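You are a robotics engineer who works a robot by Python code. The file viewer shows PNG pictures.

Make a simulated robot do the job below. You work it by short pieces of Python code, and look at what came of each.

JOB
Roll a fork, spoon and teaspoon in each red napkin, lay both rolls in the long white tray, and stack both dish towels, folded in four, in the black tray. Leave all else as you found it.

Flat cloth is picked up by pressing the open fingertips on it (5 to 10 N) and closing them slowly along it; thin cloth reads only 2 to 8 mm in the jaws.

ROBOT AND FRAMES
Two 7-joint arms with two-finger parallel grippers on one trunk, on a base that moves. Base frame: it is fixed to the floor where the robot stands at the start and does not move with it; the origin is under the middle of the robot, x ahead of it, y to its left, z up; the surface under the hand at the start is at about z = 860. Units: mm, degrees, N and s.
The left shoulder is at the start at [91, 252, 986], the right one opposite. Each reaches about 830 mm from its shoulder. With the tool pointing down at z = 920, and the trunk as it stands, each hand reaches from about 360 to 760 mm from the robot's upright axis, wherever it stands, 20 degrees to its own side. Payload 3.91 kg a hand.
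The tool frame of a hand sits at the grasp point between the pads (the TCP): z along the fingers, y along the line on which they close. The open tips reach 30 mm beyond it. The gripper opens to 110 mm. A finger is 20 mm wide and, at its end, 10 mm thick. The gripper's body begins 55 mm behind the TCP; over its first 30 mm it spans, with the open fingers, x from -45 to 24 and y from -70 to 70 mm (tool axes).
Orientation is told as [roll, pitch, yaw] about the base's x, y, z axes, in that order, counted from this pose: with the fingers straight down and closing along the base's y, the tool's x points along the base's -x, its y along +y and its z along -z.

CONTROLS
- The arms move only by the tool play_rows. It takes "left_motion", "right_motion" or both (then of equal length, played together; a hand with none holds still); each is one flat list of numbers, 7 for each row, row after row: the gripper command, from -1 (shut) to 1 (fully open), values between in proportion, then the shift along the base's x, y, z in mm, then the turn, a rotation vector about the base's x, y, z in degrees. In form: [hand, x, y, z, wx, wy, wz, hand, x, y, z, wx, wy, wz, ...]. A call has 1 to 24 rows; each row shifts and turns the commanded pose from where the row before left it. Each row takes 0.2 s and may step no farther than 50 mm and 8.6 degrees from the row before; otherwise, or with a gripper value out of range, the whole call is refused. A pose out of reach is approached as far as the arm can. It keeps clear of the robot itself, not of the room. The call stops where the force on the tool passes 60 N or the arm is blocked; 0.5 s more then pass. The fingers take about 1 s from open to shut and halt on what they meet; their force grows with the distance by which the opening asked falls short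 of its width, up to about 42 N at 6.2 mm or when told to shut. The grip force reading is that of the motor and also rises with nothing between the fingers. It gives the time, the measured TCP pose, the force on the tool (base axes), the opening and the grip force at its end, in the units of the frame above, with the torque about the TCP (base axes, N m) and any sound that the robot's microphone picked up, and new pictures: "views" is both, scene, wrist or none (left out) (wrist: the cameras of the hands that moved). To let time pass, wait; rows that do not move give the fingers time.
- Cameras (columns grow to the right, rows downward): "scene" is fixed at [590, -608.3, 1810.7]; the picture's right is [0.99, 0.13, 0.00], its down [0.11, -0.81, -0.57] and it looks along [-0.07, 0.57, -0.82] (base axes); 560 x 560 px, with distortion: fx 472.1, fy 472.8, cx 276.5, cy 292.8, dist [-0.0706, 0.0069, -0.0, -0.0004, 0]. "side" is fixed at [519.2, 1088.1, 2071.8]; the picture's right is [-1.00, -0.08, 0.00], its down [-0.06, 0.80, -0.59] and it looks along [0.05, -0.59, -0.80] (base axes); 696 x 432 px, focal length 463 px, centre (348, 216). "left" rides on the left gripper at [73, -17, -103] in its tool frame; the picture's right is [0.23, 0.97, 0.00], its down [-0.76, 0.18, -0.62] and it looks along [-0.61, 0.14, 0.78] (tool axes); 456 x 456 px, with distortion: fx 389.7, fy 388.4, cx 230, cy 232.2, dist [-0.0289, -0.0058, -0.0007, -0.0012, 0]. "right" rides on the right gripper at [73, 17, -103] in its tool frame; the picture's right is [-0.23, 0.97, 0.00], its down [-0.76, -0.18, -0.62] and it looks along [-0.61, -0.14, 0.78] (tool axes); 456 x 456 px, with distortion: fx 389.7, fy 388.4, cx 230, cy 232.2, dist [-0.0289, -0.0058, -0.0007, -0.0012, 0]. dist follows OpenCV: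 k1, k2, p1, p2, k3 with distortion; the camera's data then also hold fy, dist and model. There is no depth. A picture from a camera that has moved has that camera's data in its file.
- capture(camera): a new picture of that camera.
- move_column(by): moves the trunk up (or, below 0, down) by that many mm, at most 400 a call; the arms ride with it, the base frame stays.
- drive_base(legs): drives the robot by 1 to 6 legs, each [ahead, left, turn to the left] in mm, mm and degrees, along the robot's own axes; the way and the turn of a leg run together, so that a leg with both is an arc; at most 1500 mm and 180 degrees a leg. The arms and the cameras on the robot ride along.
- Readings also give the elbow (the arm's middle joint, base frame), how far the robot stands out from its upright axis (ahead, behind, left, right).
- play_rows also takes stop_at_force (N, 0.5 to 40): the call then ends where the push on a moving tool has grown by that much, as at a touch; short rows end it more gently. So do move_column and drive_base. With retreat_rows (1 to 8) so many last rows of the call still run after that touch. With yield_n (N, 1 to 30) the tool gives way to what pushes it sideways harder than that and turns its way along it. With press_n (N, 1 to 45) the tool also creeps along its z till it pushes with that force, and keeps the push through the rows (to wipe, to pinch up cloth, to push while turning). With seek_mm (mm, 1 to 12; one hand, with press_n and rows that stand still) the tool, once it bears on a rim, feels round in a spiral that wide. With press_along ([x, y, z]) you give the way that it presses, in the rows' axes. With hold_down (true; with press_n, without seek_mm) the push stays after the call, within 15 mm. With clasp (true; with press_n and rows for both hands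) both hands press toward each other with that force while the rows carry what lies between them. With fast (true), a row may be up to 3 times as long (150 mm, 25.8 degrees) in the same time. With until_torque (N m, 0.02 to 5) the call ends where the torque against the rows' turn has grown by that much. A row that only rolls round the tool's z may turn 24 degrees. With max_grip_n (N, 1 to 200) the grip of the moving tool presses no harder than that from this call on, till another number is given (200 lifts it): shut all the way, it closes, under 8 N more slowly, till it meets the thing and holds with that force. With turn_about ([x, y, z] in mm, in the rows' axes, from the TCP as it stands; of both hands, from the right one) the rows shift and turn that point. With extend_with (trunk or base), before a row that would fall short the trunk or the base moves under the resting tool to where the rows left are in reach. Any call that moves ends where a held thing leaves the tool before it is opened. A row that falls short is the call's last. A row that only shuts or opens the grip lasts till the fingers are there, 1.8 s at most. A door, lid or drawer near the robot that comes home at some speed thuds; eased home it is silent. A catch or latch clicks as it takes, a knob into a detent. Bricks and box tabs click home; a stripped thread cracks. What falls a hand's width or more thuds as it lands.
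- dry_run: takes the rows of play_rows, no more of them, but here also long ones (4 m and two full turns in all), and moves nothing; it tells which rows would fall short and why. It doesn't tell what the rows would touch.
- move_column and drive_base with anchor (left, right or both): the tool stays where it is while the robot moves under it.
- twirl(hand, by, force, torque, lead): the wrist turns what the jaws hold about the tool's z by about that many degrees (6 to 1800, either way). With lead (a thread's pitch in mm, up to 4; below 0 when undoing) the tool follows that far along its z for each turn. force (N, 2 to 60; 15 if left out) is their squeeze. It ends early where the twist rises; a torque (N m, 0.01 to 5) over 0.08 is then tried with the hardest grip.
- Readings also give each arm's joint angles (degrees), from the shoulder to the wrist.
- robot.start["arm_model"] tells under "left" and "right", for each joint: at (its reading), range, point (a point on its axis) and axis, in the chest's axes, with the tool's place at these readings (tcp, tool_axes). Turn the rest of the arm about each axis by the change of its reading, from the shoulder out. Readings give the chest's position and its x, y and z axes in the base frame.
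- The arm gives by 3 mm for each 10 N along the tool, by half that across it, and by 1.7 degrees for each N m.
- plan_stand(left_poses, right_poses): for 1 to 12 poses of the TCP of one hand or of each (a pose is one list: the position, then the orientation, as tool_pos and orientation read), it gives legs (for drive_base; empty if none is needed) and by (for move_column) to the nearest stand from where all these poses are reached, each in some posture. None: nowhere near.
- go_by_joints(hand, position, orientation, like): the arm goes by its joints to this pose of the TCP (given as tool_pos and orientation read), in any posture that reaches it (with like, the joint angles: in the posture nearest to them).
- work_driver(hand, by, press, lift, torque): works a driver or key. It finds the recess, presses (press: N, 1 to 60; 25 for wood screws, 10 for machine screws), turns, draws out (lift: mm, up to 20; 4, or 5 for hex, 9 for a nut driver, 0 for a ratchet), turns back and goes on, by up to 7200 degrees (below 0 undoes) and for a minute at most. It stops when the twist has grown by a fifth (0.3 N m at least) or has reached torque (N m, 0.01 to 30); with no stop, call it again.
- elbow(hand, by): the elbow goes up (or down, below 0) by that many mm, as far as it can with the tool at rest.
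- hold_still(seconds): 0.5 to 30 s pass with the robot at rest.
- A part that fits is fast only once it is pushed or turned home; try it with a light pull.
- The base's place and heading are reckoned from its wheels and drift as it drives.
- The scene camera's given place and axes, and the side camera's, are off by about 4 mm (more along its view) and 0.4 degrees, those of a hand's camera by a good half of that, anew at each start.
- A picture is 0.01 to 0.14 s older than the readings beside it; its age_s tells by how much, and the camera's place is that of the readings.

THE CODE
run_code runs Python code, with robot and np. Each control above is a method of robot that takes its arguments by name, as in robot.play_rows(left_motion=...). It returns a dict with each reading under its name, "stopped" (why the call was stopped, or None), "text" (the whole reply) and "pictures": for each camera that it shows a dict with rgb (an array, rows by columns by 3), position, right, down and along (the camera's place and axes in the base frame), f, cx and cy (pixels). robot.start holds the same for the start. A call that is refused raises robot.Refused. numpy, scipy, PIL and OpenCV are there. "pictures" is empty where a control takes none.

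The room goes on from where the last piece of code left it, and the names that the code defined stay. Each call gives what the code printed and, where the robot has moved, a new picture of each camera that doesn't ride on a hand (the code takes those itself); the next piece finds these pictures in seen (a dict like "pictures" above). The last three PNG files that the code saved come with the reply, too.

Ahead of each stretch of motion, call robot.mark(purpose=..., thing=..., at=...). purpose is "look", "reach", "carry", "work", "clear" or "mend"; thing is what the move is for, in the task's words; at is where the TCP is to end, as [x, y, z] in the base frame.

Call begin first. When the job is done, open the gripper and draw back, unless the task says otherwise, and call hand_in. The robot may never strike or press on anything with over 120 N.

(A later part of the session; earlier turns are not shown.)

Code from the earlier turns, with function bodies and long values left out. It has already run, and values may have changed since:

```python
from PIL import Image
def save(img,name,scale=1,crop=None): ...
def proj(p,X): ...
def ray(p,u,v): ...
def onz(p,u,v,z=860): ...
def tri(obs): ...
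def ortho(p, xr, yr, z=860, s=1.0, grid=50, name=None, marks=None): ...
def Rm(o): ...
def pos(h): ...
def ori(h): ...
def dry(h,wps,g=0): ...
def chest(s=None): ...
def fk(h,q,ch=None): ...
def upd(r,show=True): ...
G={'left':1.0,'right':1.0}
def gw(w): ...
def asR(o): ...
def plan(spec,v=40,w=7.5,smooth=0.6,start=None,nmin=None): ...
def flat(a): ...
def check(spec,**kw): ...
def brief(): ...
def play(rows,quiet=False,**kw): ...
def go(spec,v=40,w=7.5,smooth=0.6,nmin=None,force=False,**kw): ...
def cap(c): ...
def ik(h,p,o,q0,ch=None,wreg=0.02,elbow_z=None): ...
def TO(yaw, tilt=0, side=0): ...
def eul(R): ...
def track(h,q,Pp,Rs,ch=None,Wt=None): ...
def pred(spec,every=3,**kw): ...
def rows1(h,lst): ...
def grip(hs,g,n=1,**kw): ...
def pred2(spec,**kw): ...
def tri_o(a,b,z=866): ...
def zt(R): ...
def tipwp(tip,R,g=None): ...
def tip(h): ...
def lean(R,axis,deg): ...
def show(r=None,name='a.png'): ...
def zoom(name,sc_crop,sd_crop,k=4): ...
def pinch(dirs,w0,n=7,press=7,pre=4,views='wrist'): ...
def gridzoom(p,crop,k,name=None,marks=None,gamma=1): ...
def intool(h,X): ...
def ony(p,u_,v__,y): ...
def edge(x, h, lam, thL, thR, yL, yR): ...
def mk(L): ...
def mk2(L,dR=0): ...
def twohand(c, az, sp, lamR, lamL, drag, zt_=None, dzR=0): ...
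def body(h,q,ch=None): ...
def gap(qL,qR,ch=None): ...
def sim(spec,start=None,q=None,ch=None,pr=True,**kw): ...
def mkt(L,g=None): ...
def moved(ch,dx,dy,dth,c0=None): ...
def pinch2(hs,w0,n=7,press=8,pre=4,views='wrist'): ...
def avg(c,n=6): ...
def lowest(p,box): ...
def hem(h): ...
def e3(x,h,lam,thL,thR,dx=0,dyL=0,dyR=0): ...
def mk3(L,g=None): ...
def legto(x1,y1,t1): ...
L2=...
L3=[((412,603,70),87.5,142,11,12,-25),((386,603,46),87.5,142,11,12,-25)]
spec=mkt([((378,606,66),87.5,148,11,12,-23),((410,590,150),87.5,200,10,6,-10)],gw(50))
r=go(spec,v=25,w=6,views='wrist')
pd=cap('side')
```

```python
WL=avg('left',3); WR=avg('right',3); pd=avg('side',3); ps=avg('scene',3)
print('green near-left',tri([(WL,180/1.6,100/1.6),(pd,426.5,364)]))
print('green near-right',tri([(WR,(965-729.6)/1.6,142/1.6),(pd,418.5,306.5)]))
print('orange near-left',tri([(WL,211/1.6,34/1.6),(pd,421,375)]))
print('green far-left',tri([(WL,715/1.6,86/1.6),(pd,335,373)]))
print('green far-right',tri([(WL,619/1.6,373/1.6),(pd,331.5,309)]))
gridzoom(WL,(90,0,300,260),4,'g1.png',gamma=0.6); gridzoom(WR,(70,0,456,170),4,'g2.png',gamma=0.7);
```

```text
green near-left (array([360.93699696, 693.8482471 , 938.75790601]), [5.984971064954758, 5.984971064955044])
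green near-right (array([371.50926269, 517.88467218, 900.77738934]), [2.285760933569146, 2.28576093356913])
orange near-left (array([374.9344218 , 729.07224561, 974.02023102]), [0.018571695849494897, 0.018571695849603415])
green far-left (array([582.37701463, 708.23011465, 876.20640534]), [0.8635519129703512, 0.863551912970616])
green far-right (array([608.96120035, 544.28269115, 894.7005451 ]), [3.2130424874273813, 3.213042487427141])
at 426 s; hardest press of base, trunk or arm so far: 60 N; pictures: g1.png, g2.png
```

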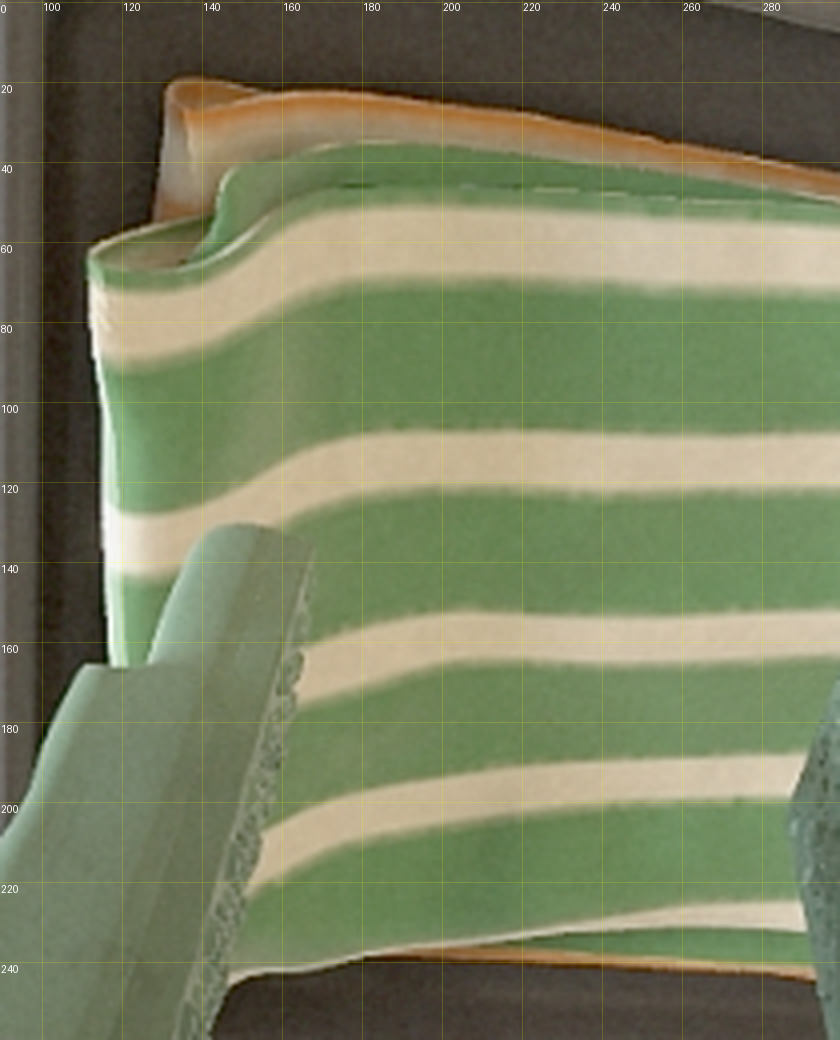

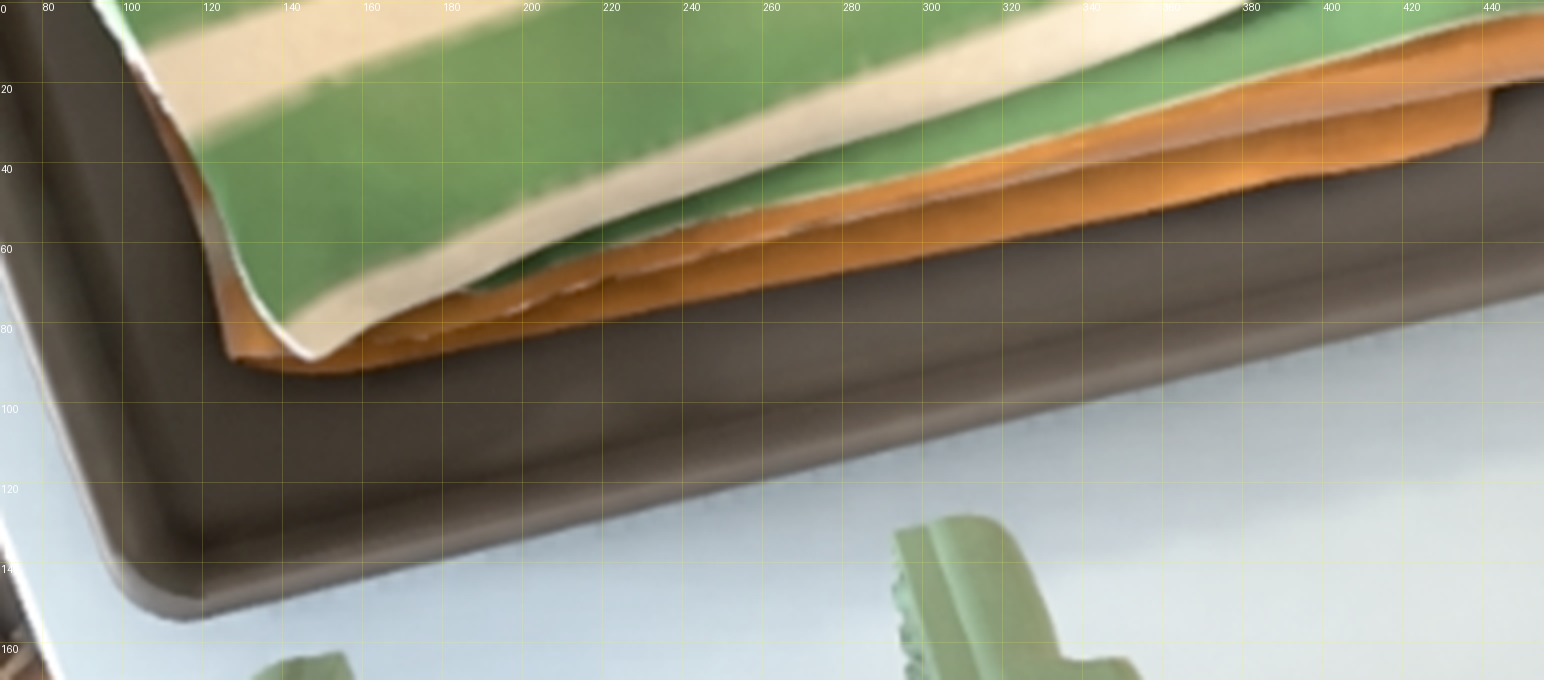

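```python
spec={'left':[((370,720,1130),TO(-120,0),1)],'right':[((440,190,1110),TO(-90,0),1)]}
sim(spec); print(check(spec))
robot.mark(purpose='clear',thing='both dish towels in the black tray',at=[440,190,1110])
r=go(spec,v=40)
ps=avg('scene',3); pd=avg('side',3)
A=gridzoom(pd,(290,270,440,400),6,gamma=0.7); B=gridzoom(ps,(230,95,365,190),7,gamma=0.7)
Image.fromarray(A).save('g1.png'); Image.fromarray(B).save('g2.png')
A=gridzoom(pd,(270,110,355,220),8,gamma=0.8); B=gridzoom(ps,(310,240,425,416),5,gamma=0.8); Image.fromarray(np.hstack([A,B])).save('g3.png')
```

```text
left margins [26. 84. 43. 31. 85. 14. 57.] end [ 144.   61. -100.  108.  -71.  101.   86.] el [  88.  827. 1253.] minelz 1218 err 0.3
  right margins [ 47.  24.  62.   9.  67.  10. 136.] end [123.  50. -70. 135. -66. 105.  20.] el [ 517.  -95. 1211.] minelz 1203 err 0.2
  gap min 88 end 355 rows 9
every row is in reach
t=428.0 stop=None
 left: p[370.2, 720.7, 1130.0] o[0.4, 0.2, -119.9] F[0.0, 0.1, -0.2] w=109.5 gf=0.2 q[143.8, 60.9, -100.2, 107.8, -71.5, 100.4, 86.3] el[87.0, 826.9, 1253.1]
 right: p[440.8, 189.8, 1109.8] o[-0.1, -0.1, -90.1] F[-0.1, 0.2, 0.2] w=109.8 gf=0.1 q[126.4, 50.5, -73.6, 134.7, -65.6, 102.3, 19.4] el[513.0, -99.9, 1223.0]
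at 428 s; hardest press of base, trunk or arm so far: 60 N; pictures: scene, side, g1.png, g2.png, g3.png
```

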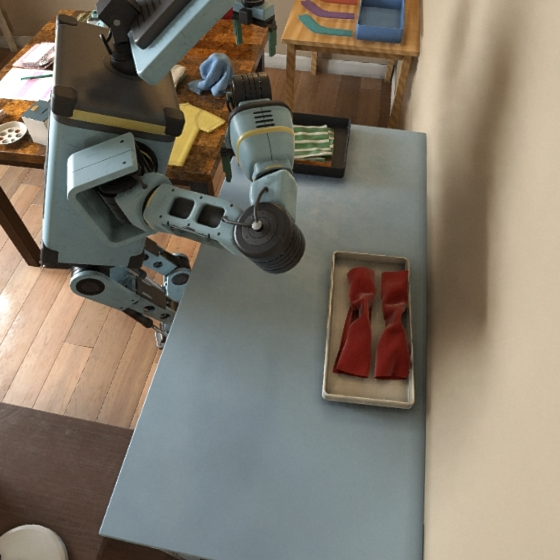

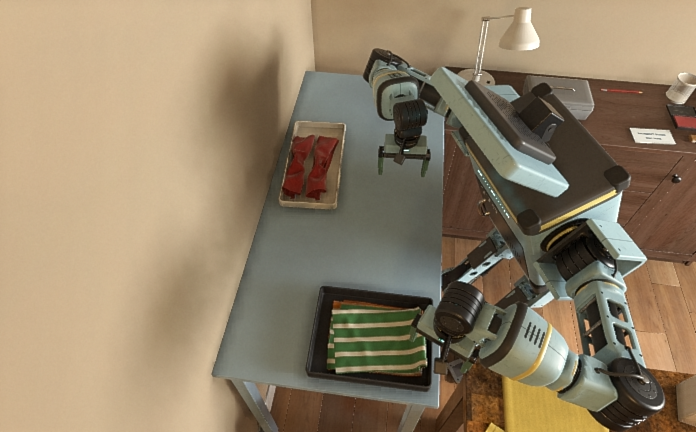

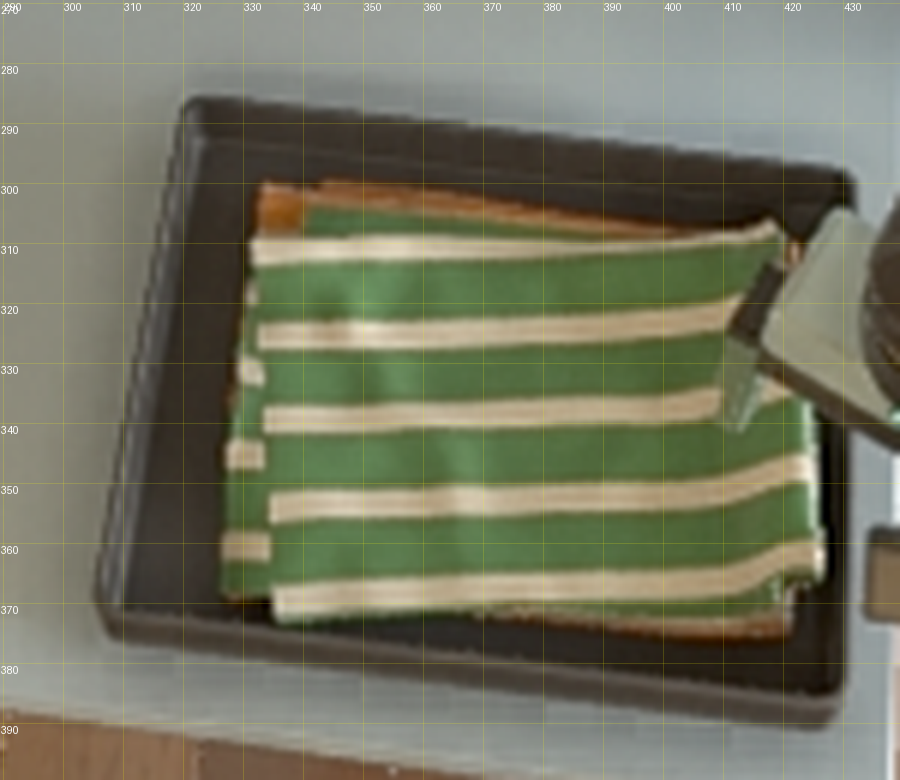

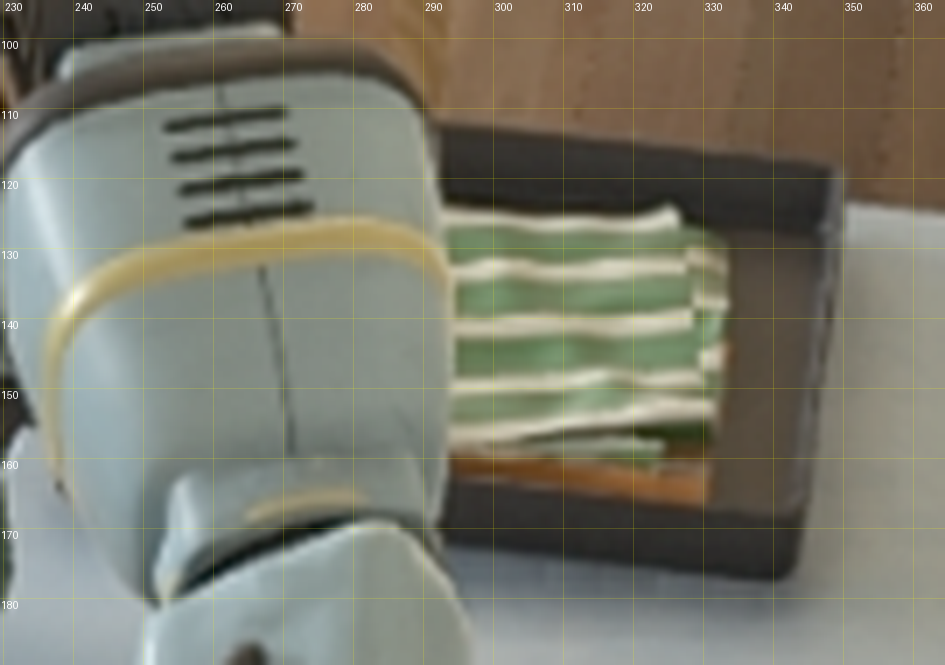

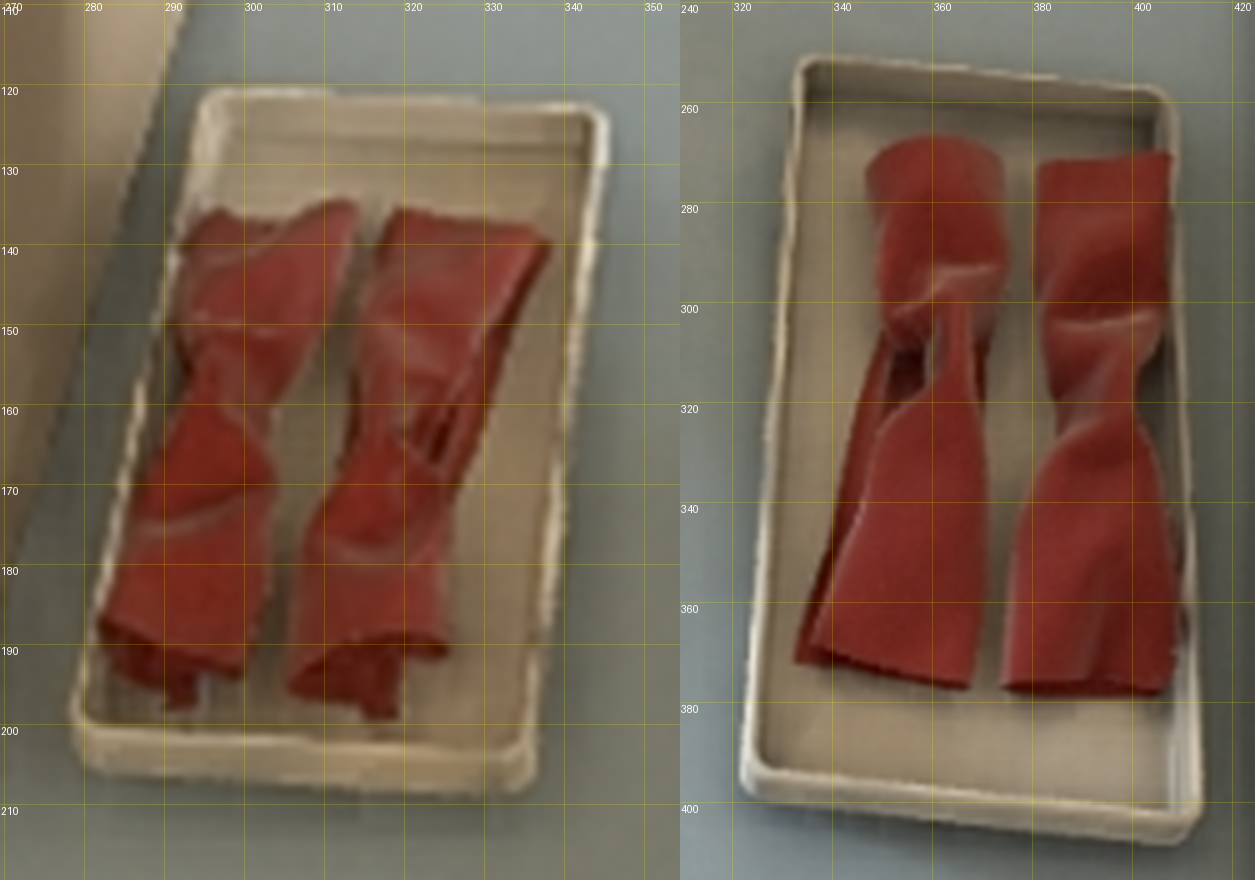

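```python
P0=robot.start['pictures']
save(np.vstack([P0['side']['rgb'],pd['rgb']]),'g1.png',1.7)
save(np.hstack([P0['scene']['rgb'],ps['rgb']]),'g2.png',1.5)
```

```text
at 428 s; hardest press of base, trunk or arm so far: 60 N; pictures: g1.png, g2.png
```

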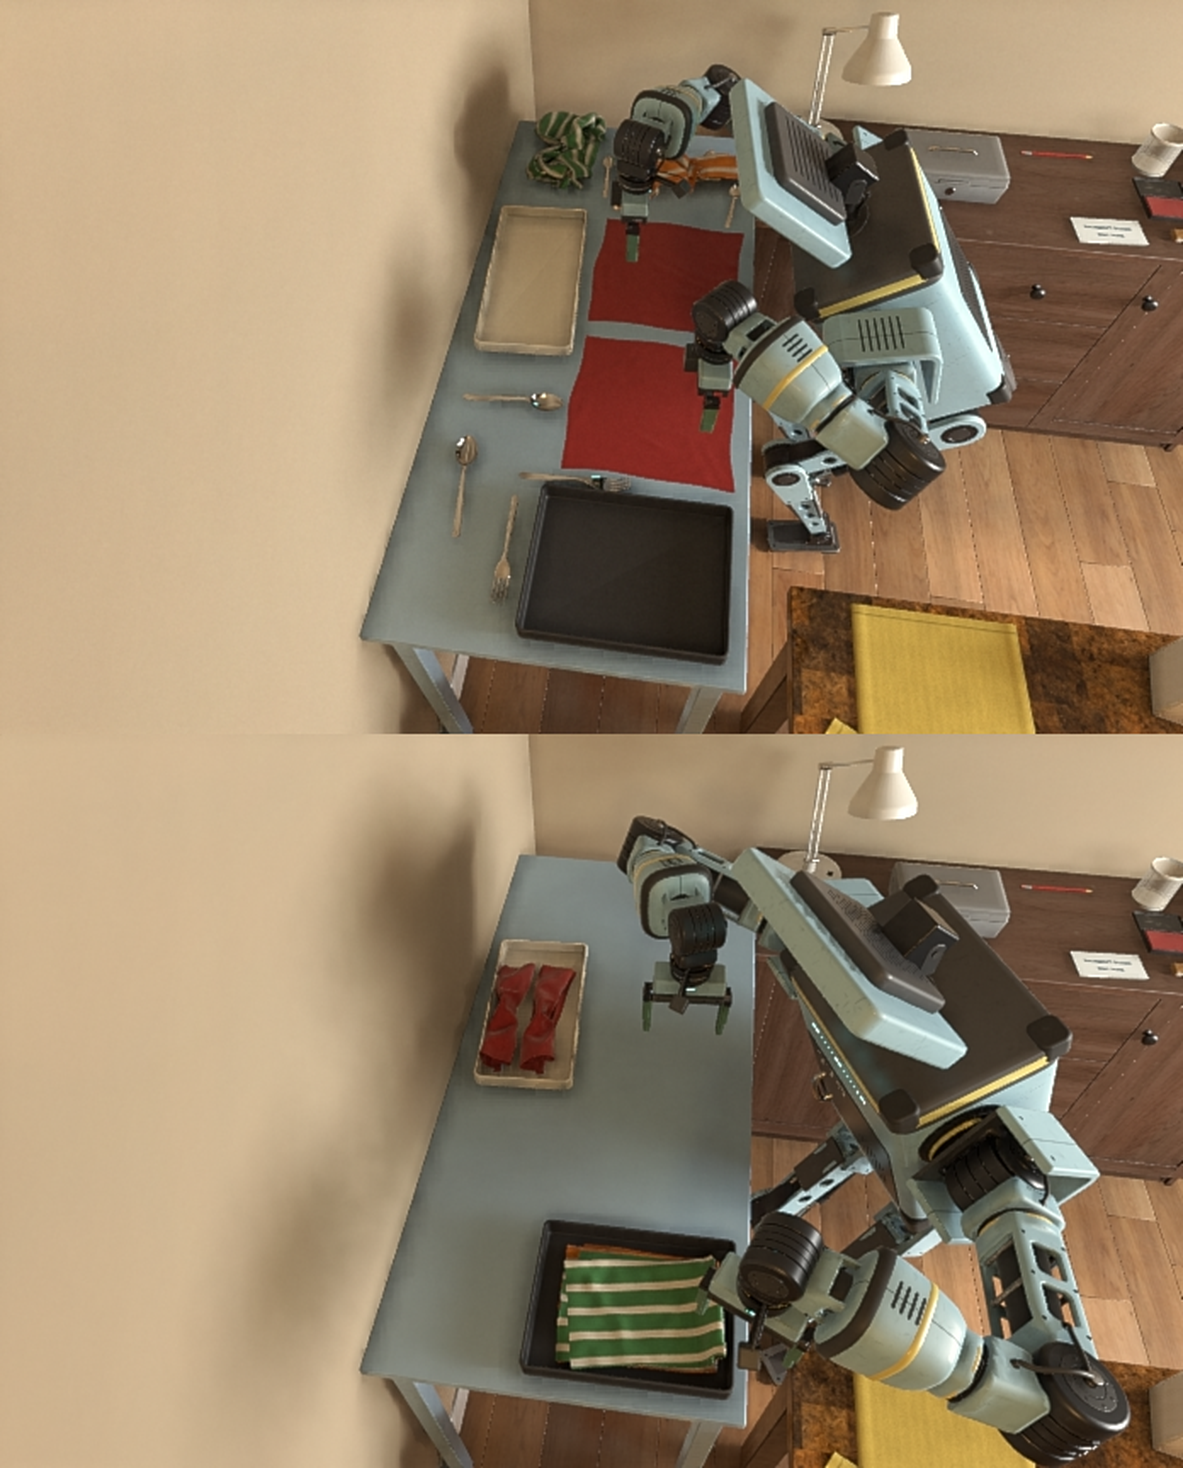

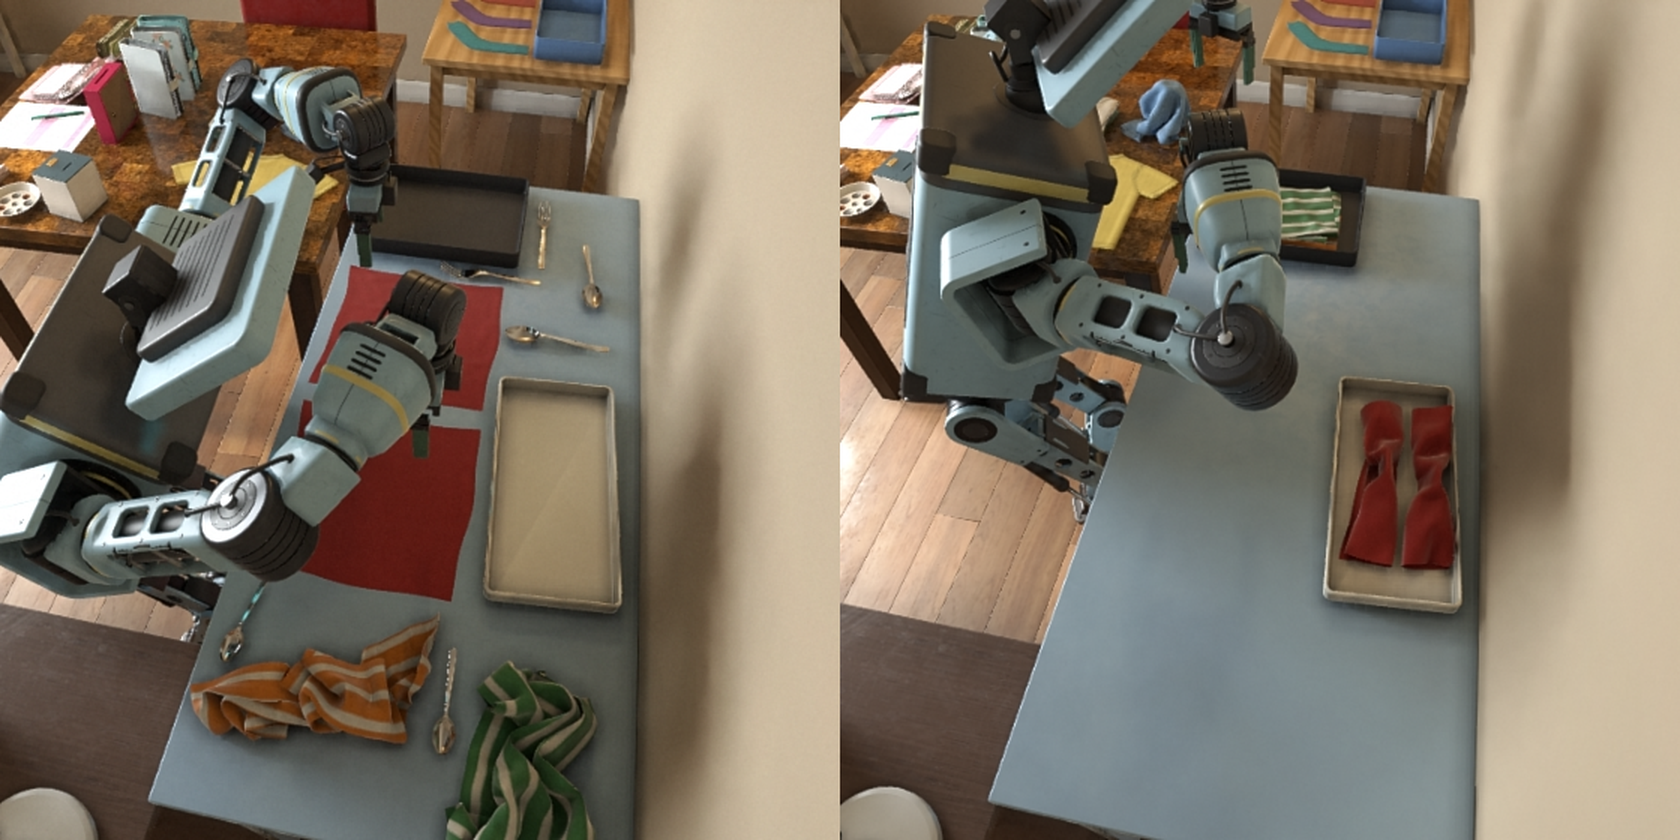

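```python
A=gridzoom(P0['side'],(450,0,550,100),8); B=gridzoom(pd,(450,0,550,100),8); Image.fromarray(np.hstack([A,B])).save('g1.png')
A=gridzoom(P0['scene'],(0,490,90,560),8); B=gridzoom(ps,(0,490,90,560),8); Image.fromarray(np.hstack([A,B])).save('g2.png')
```

```text
at 428 s; hardest press of base, trunk or arm so far: 60 N; pictures: g1.png, g2.png
```

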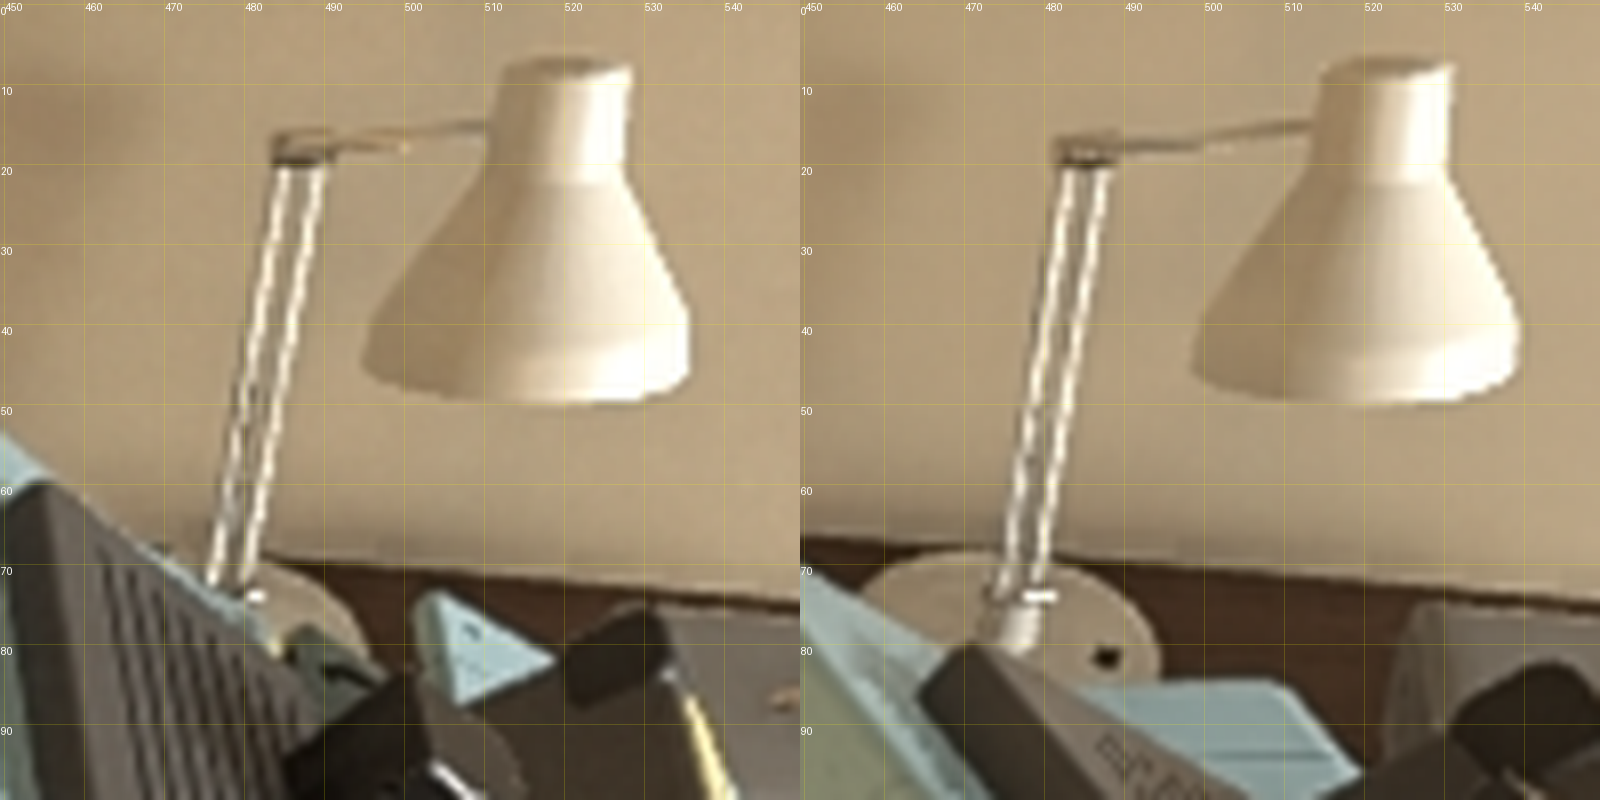

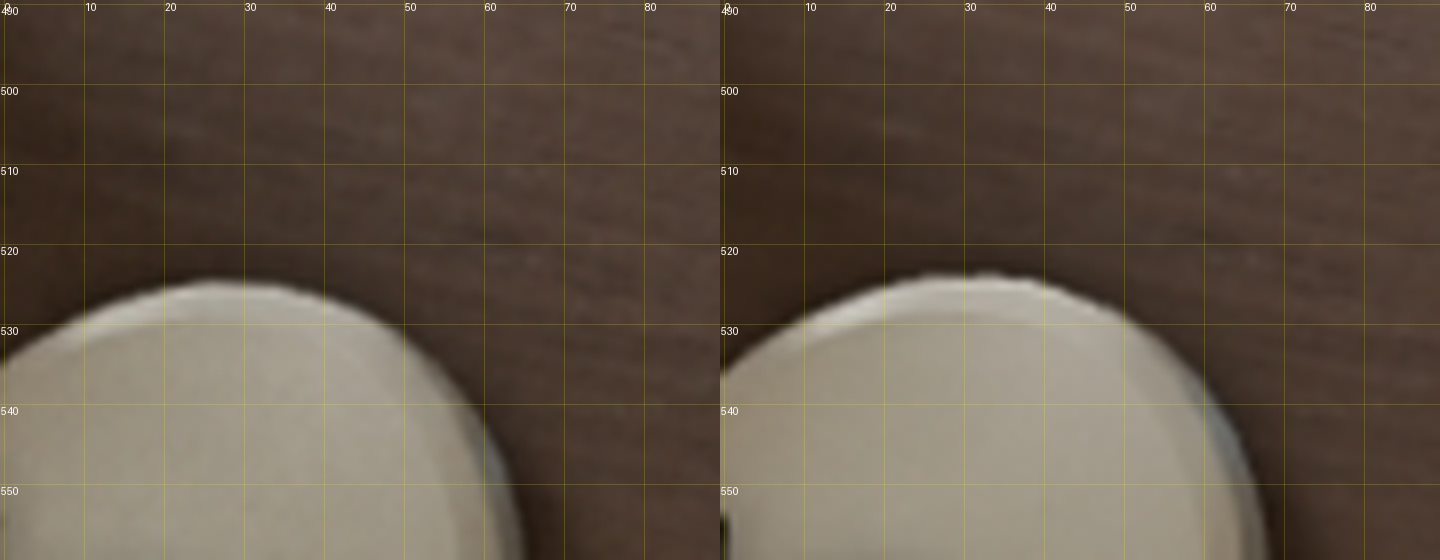

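Request:
hand_in()

```text
Handed in.
```

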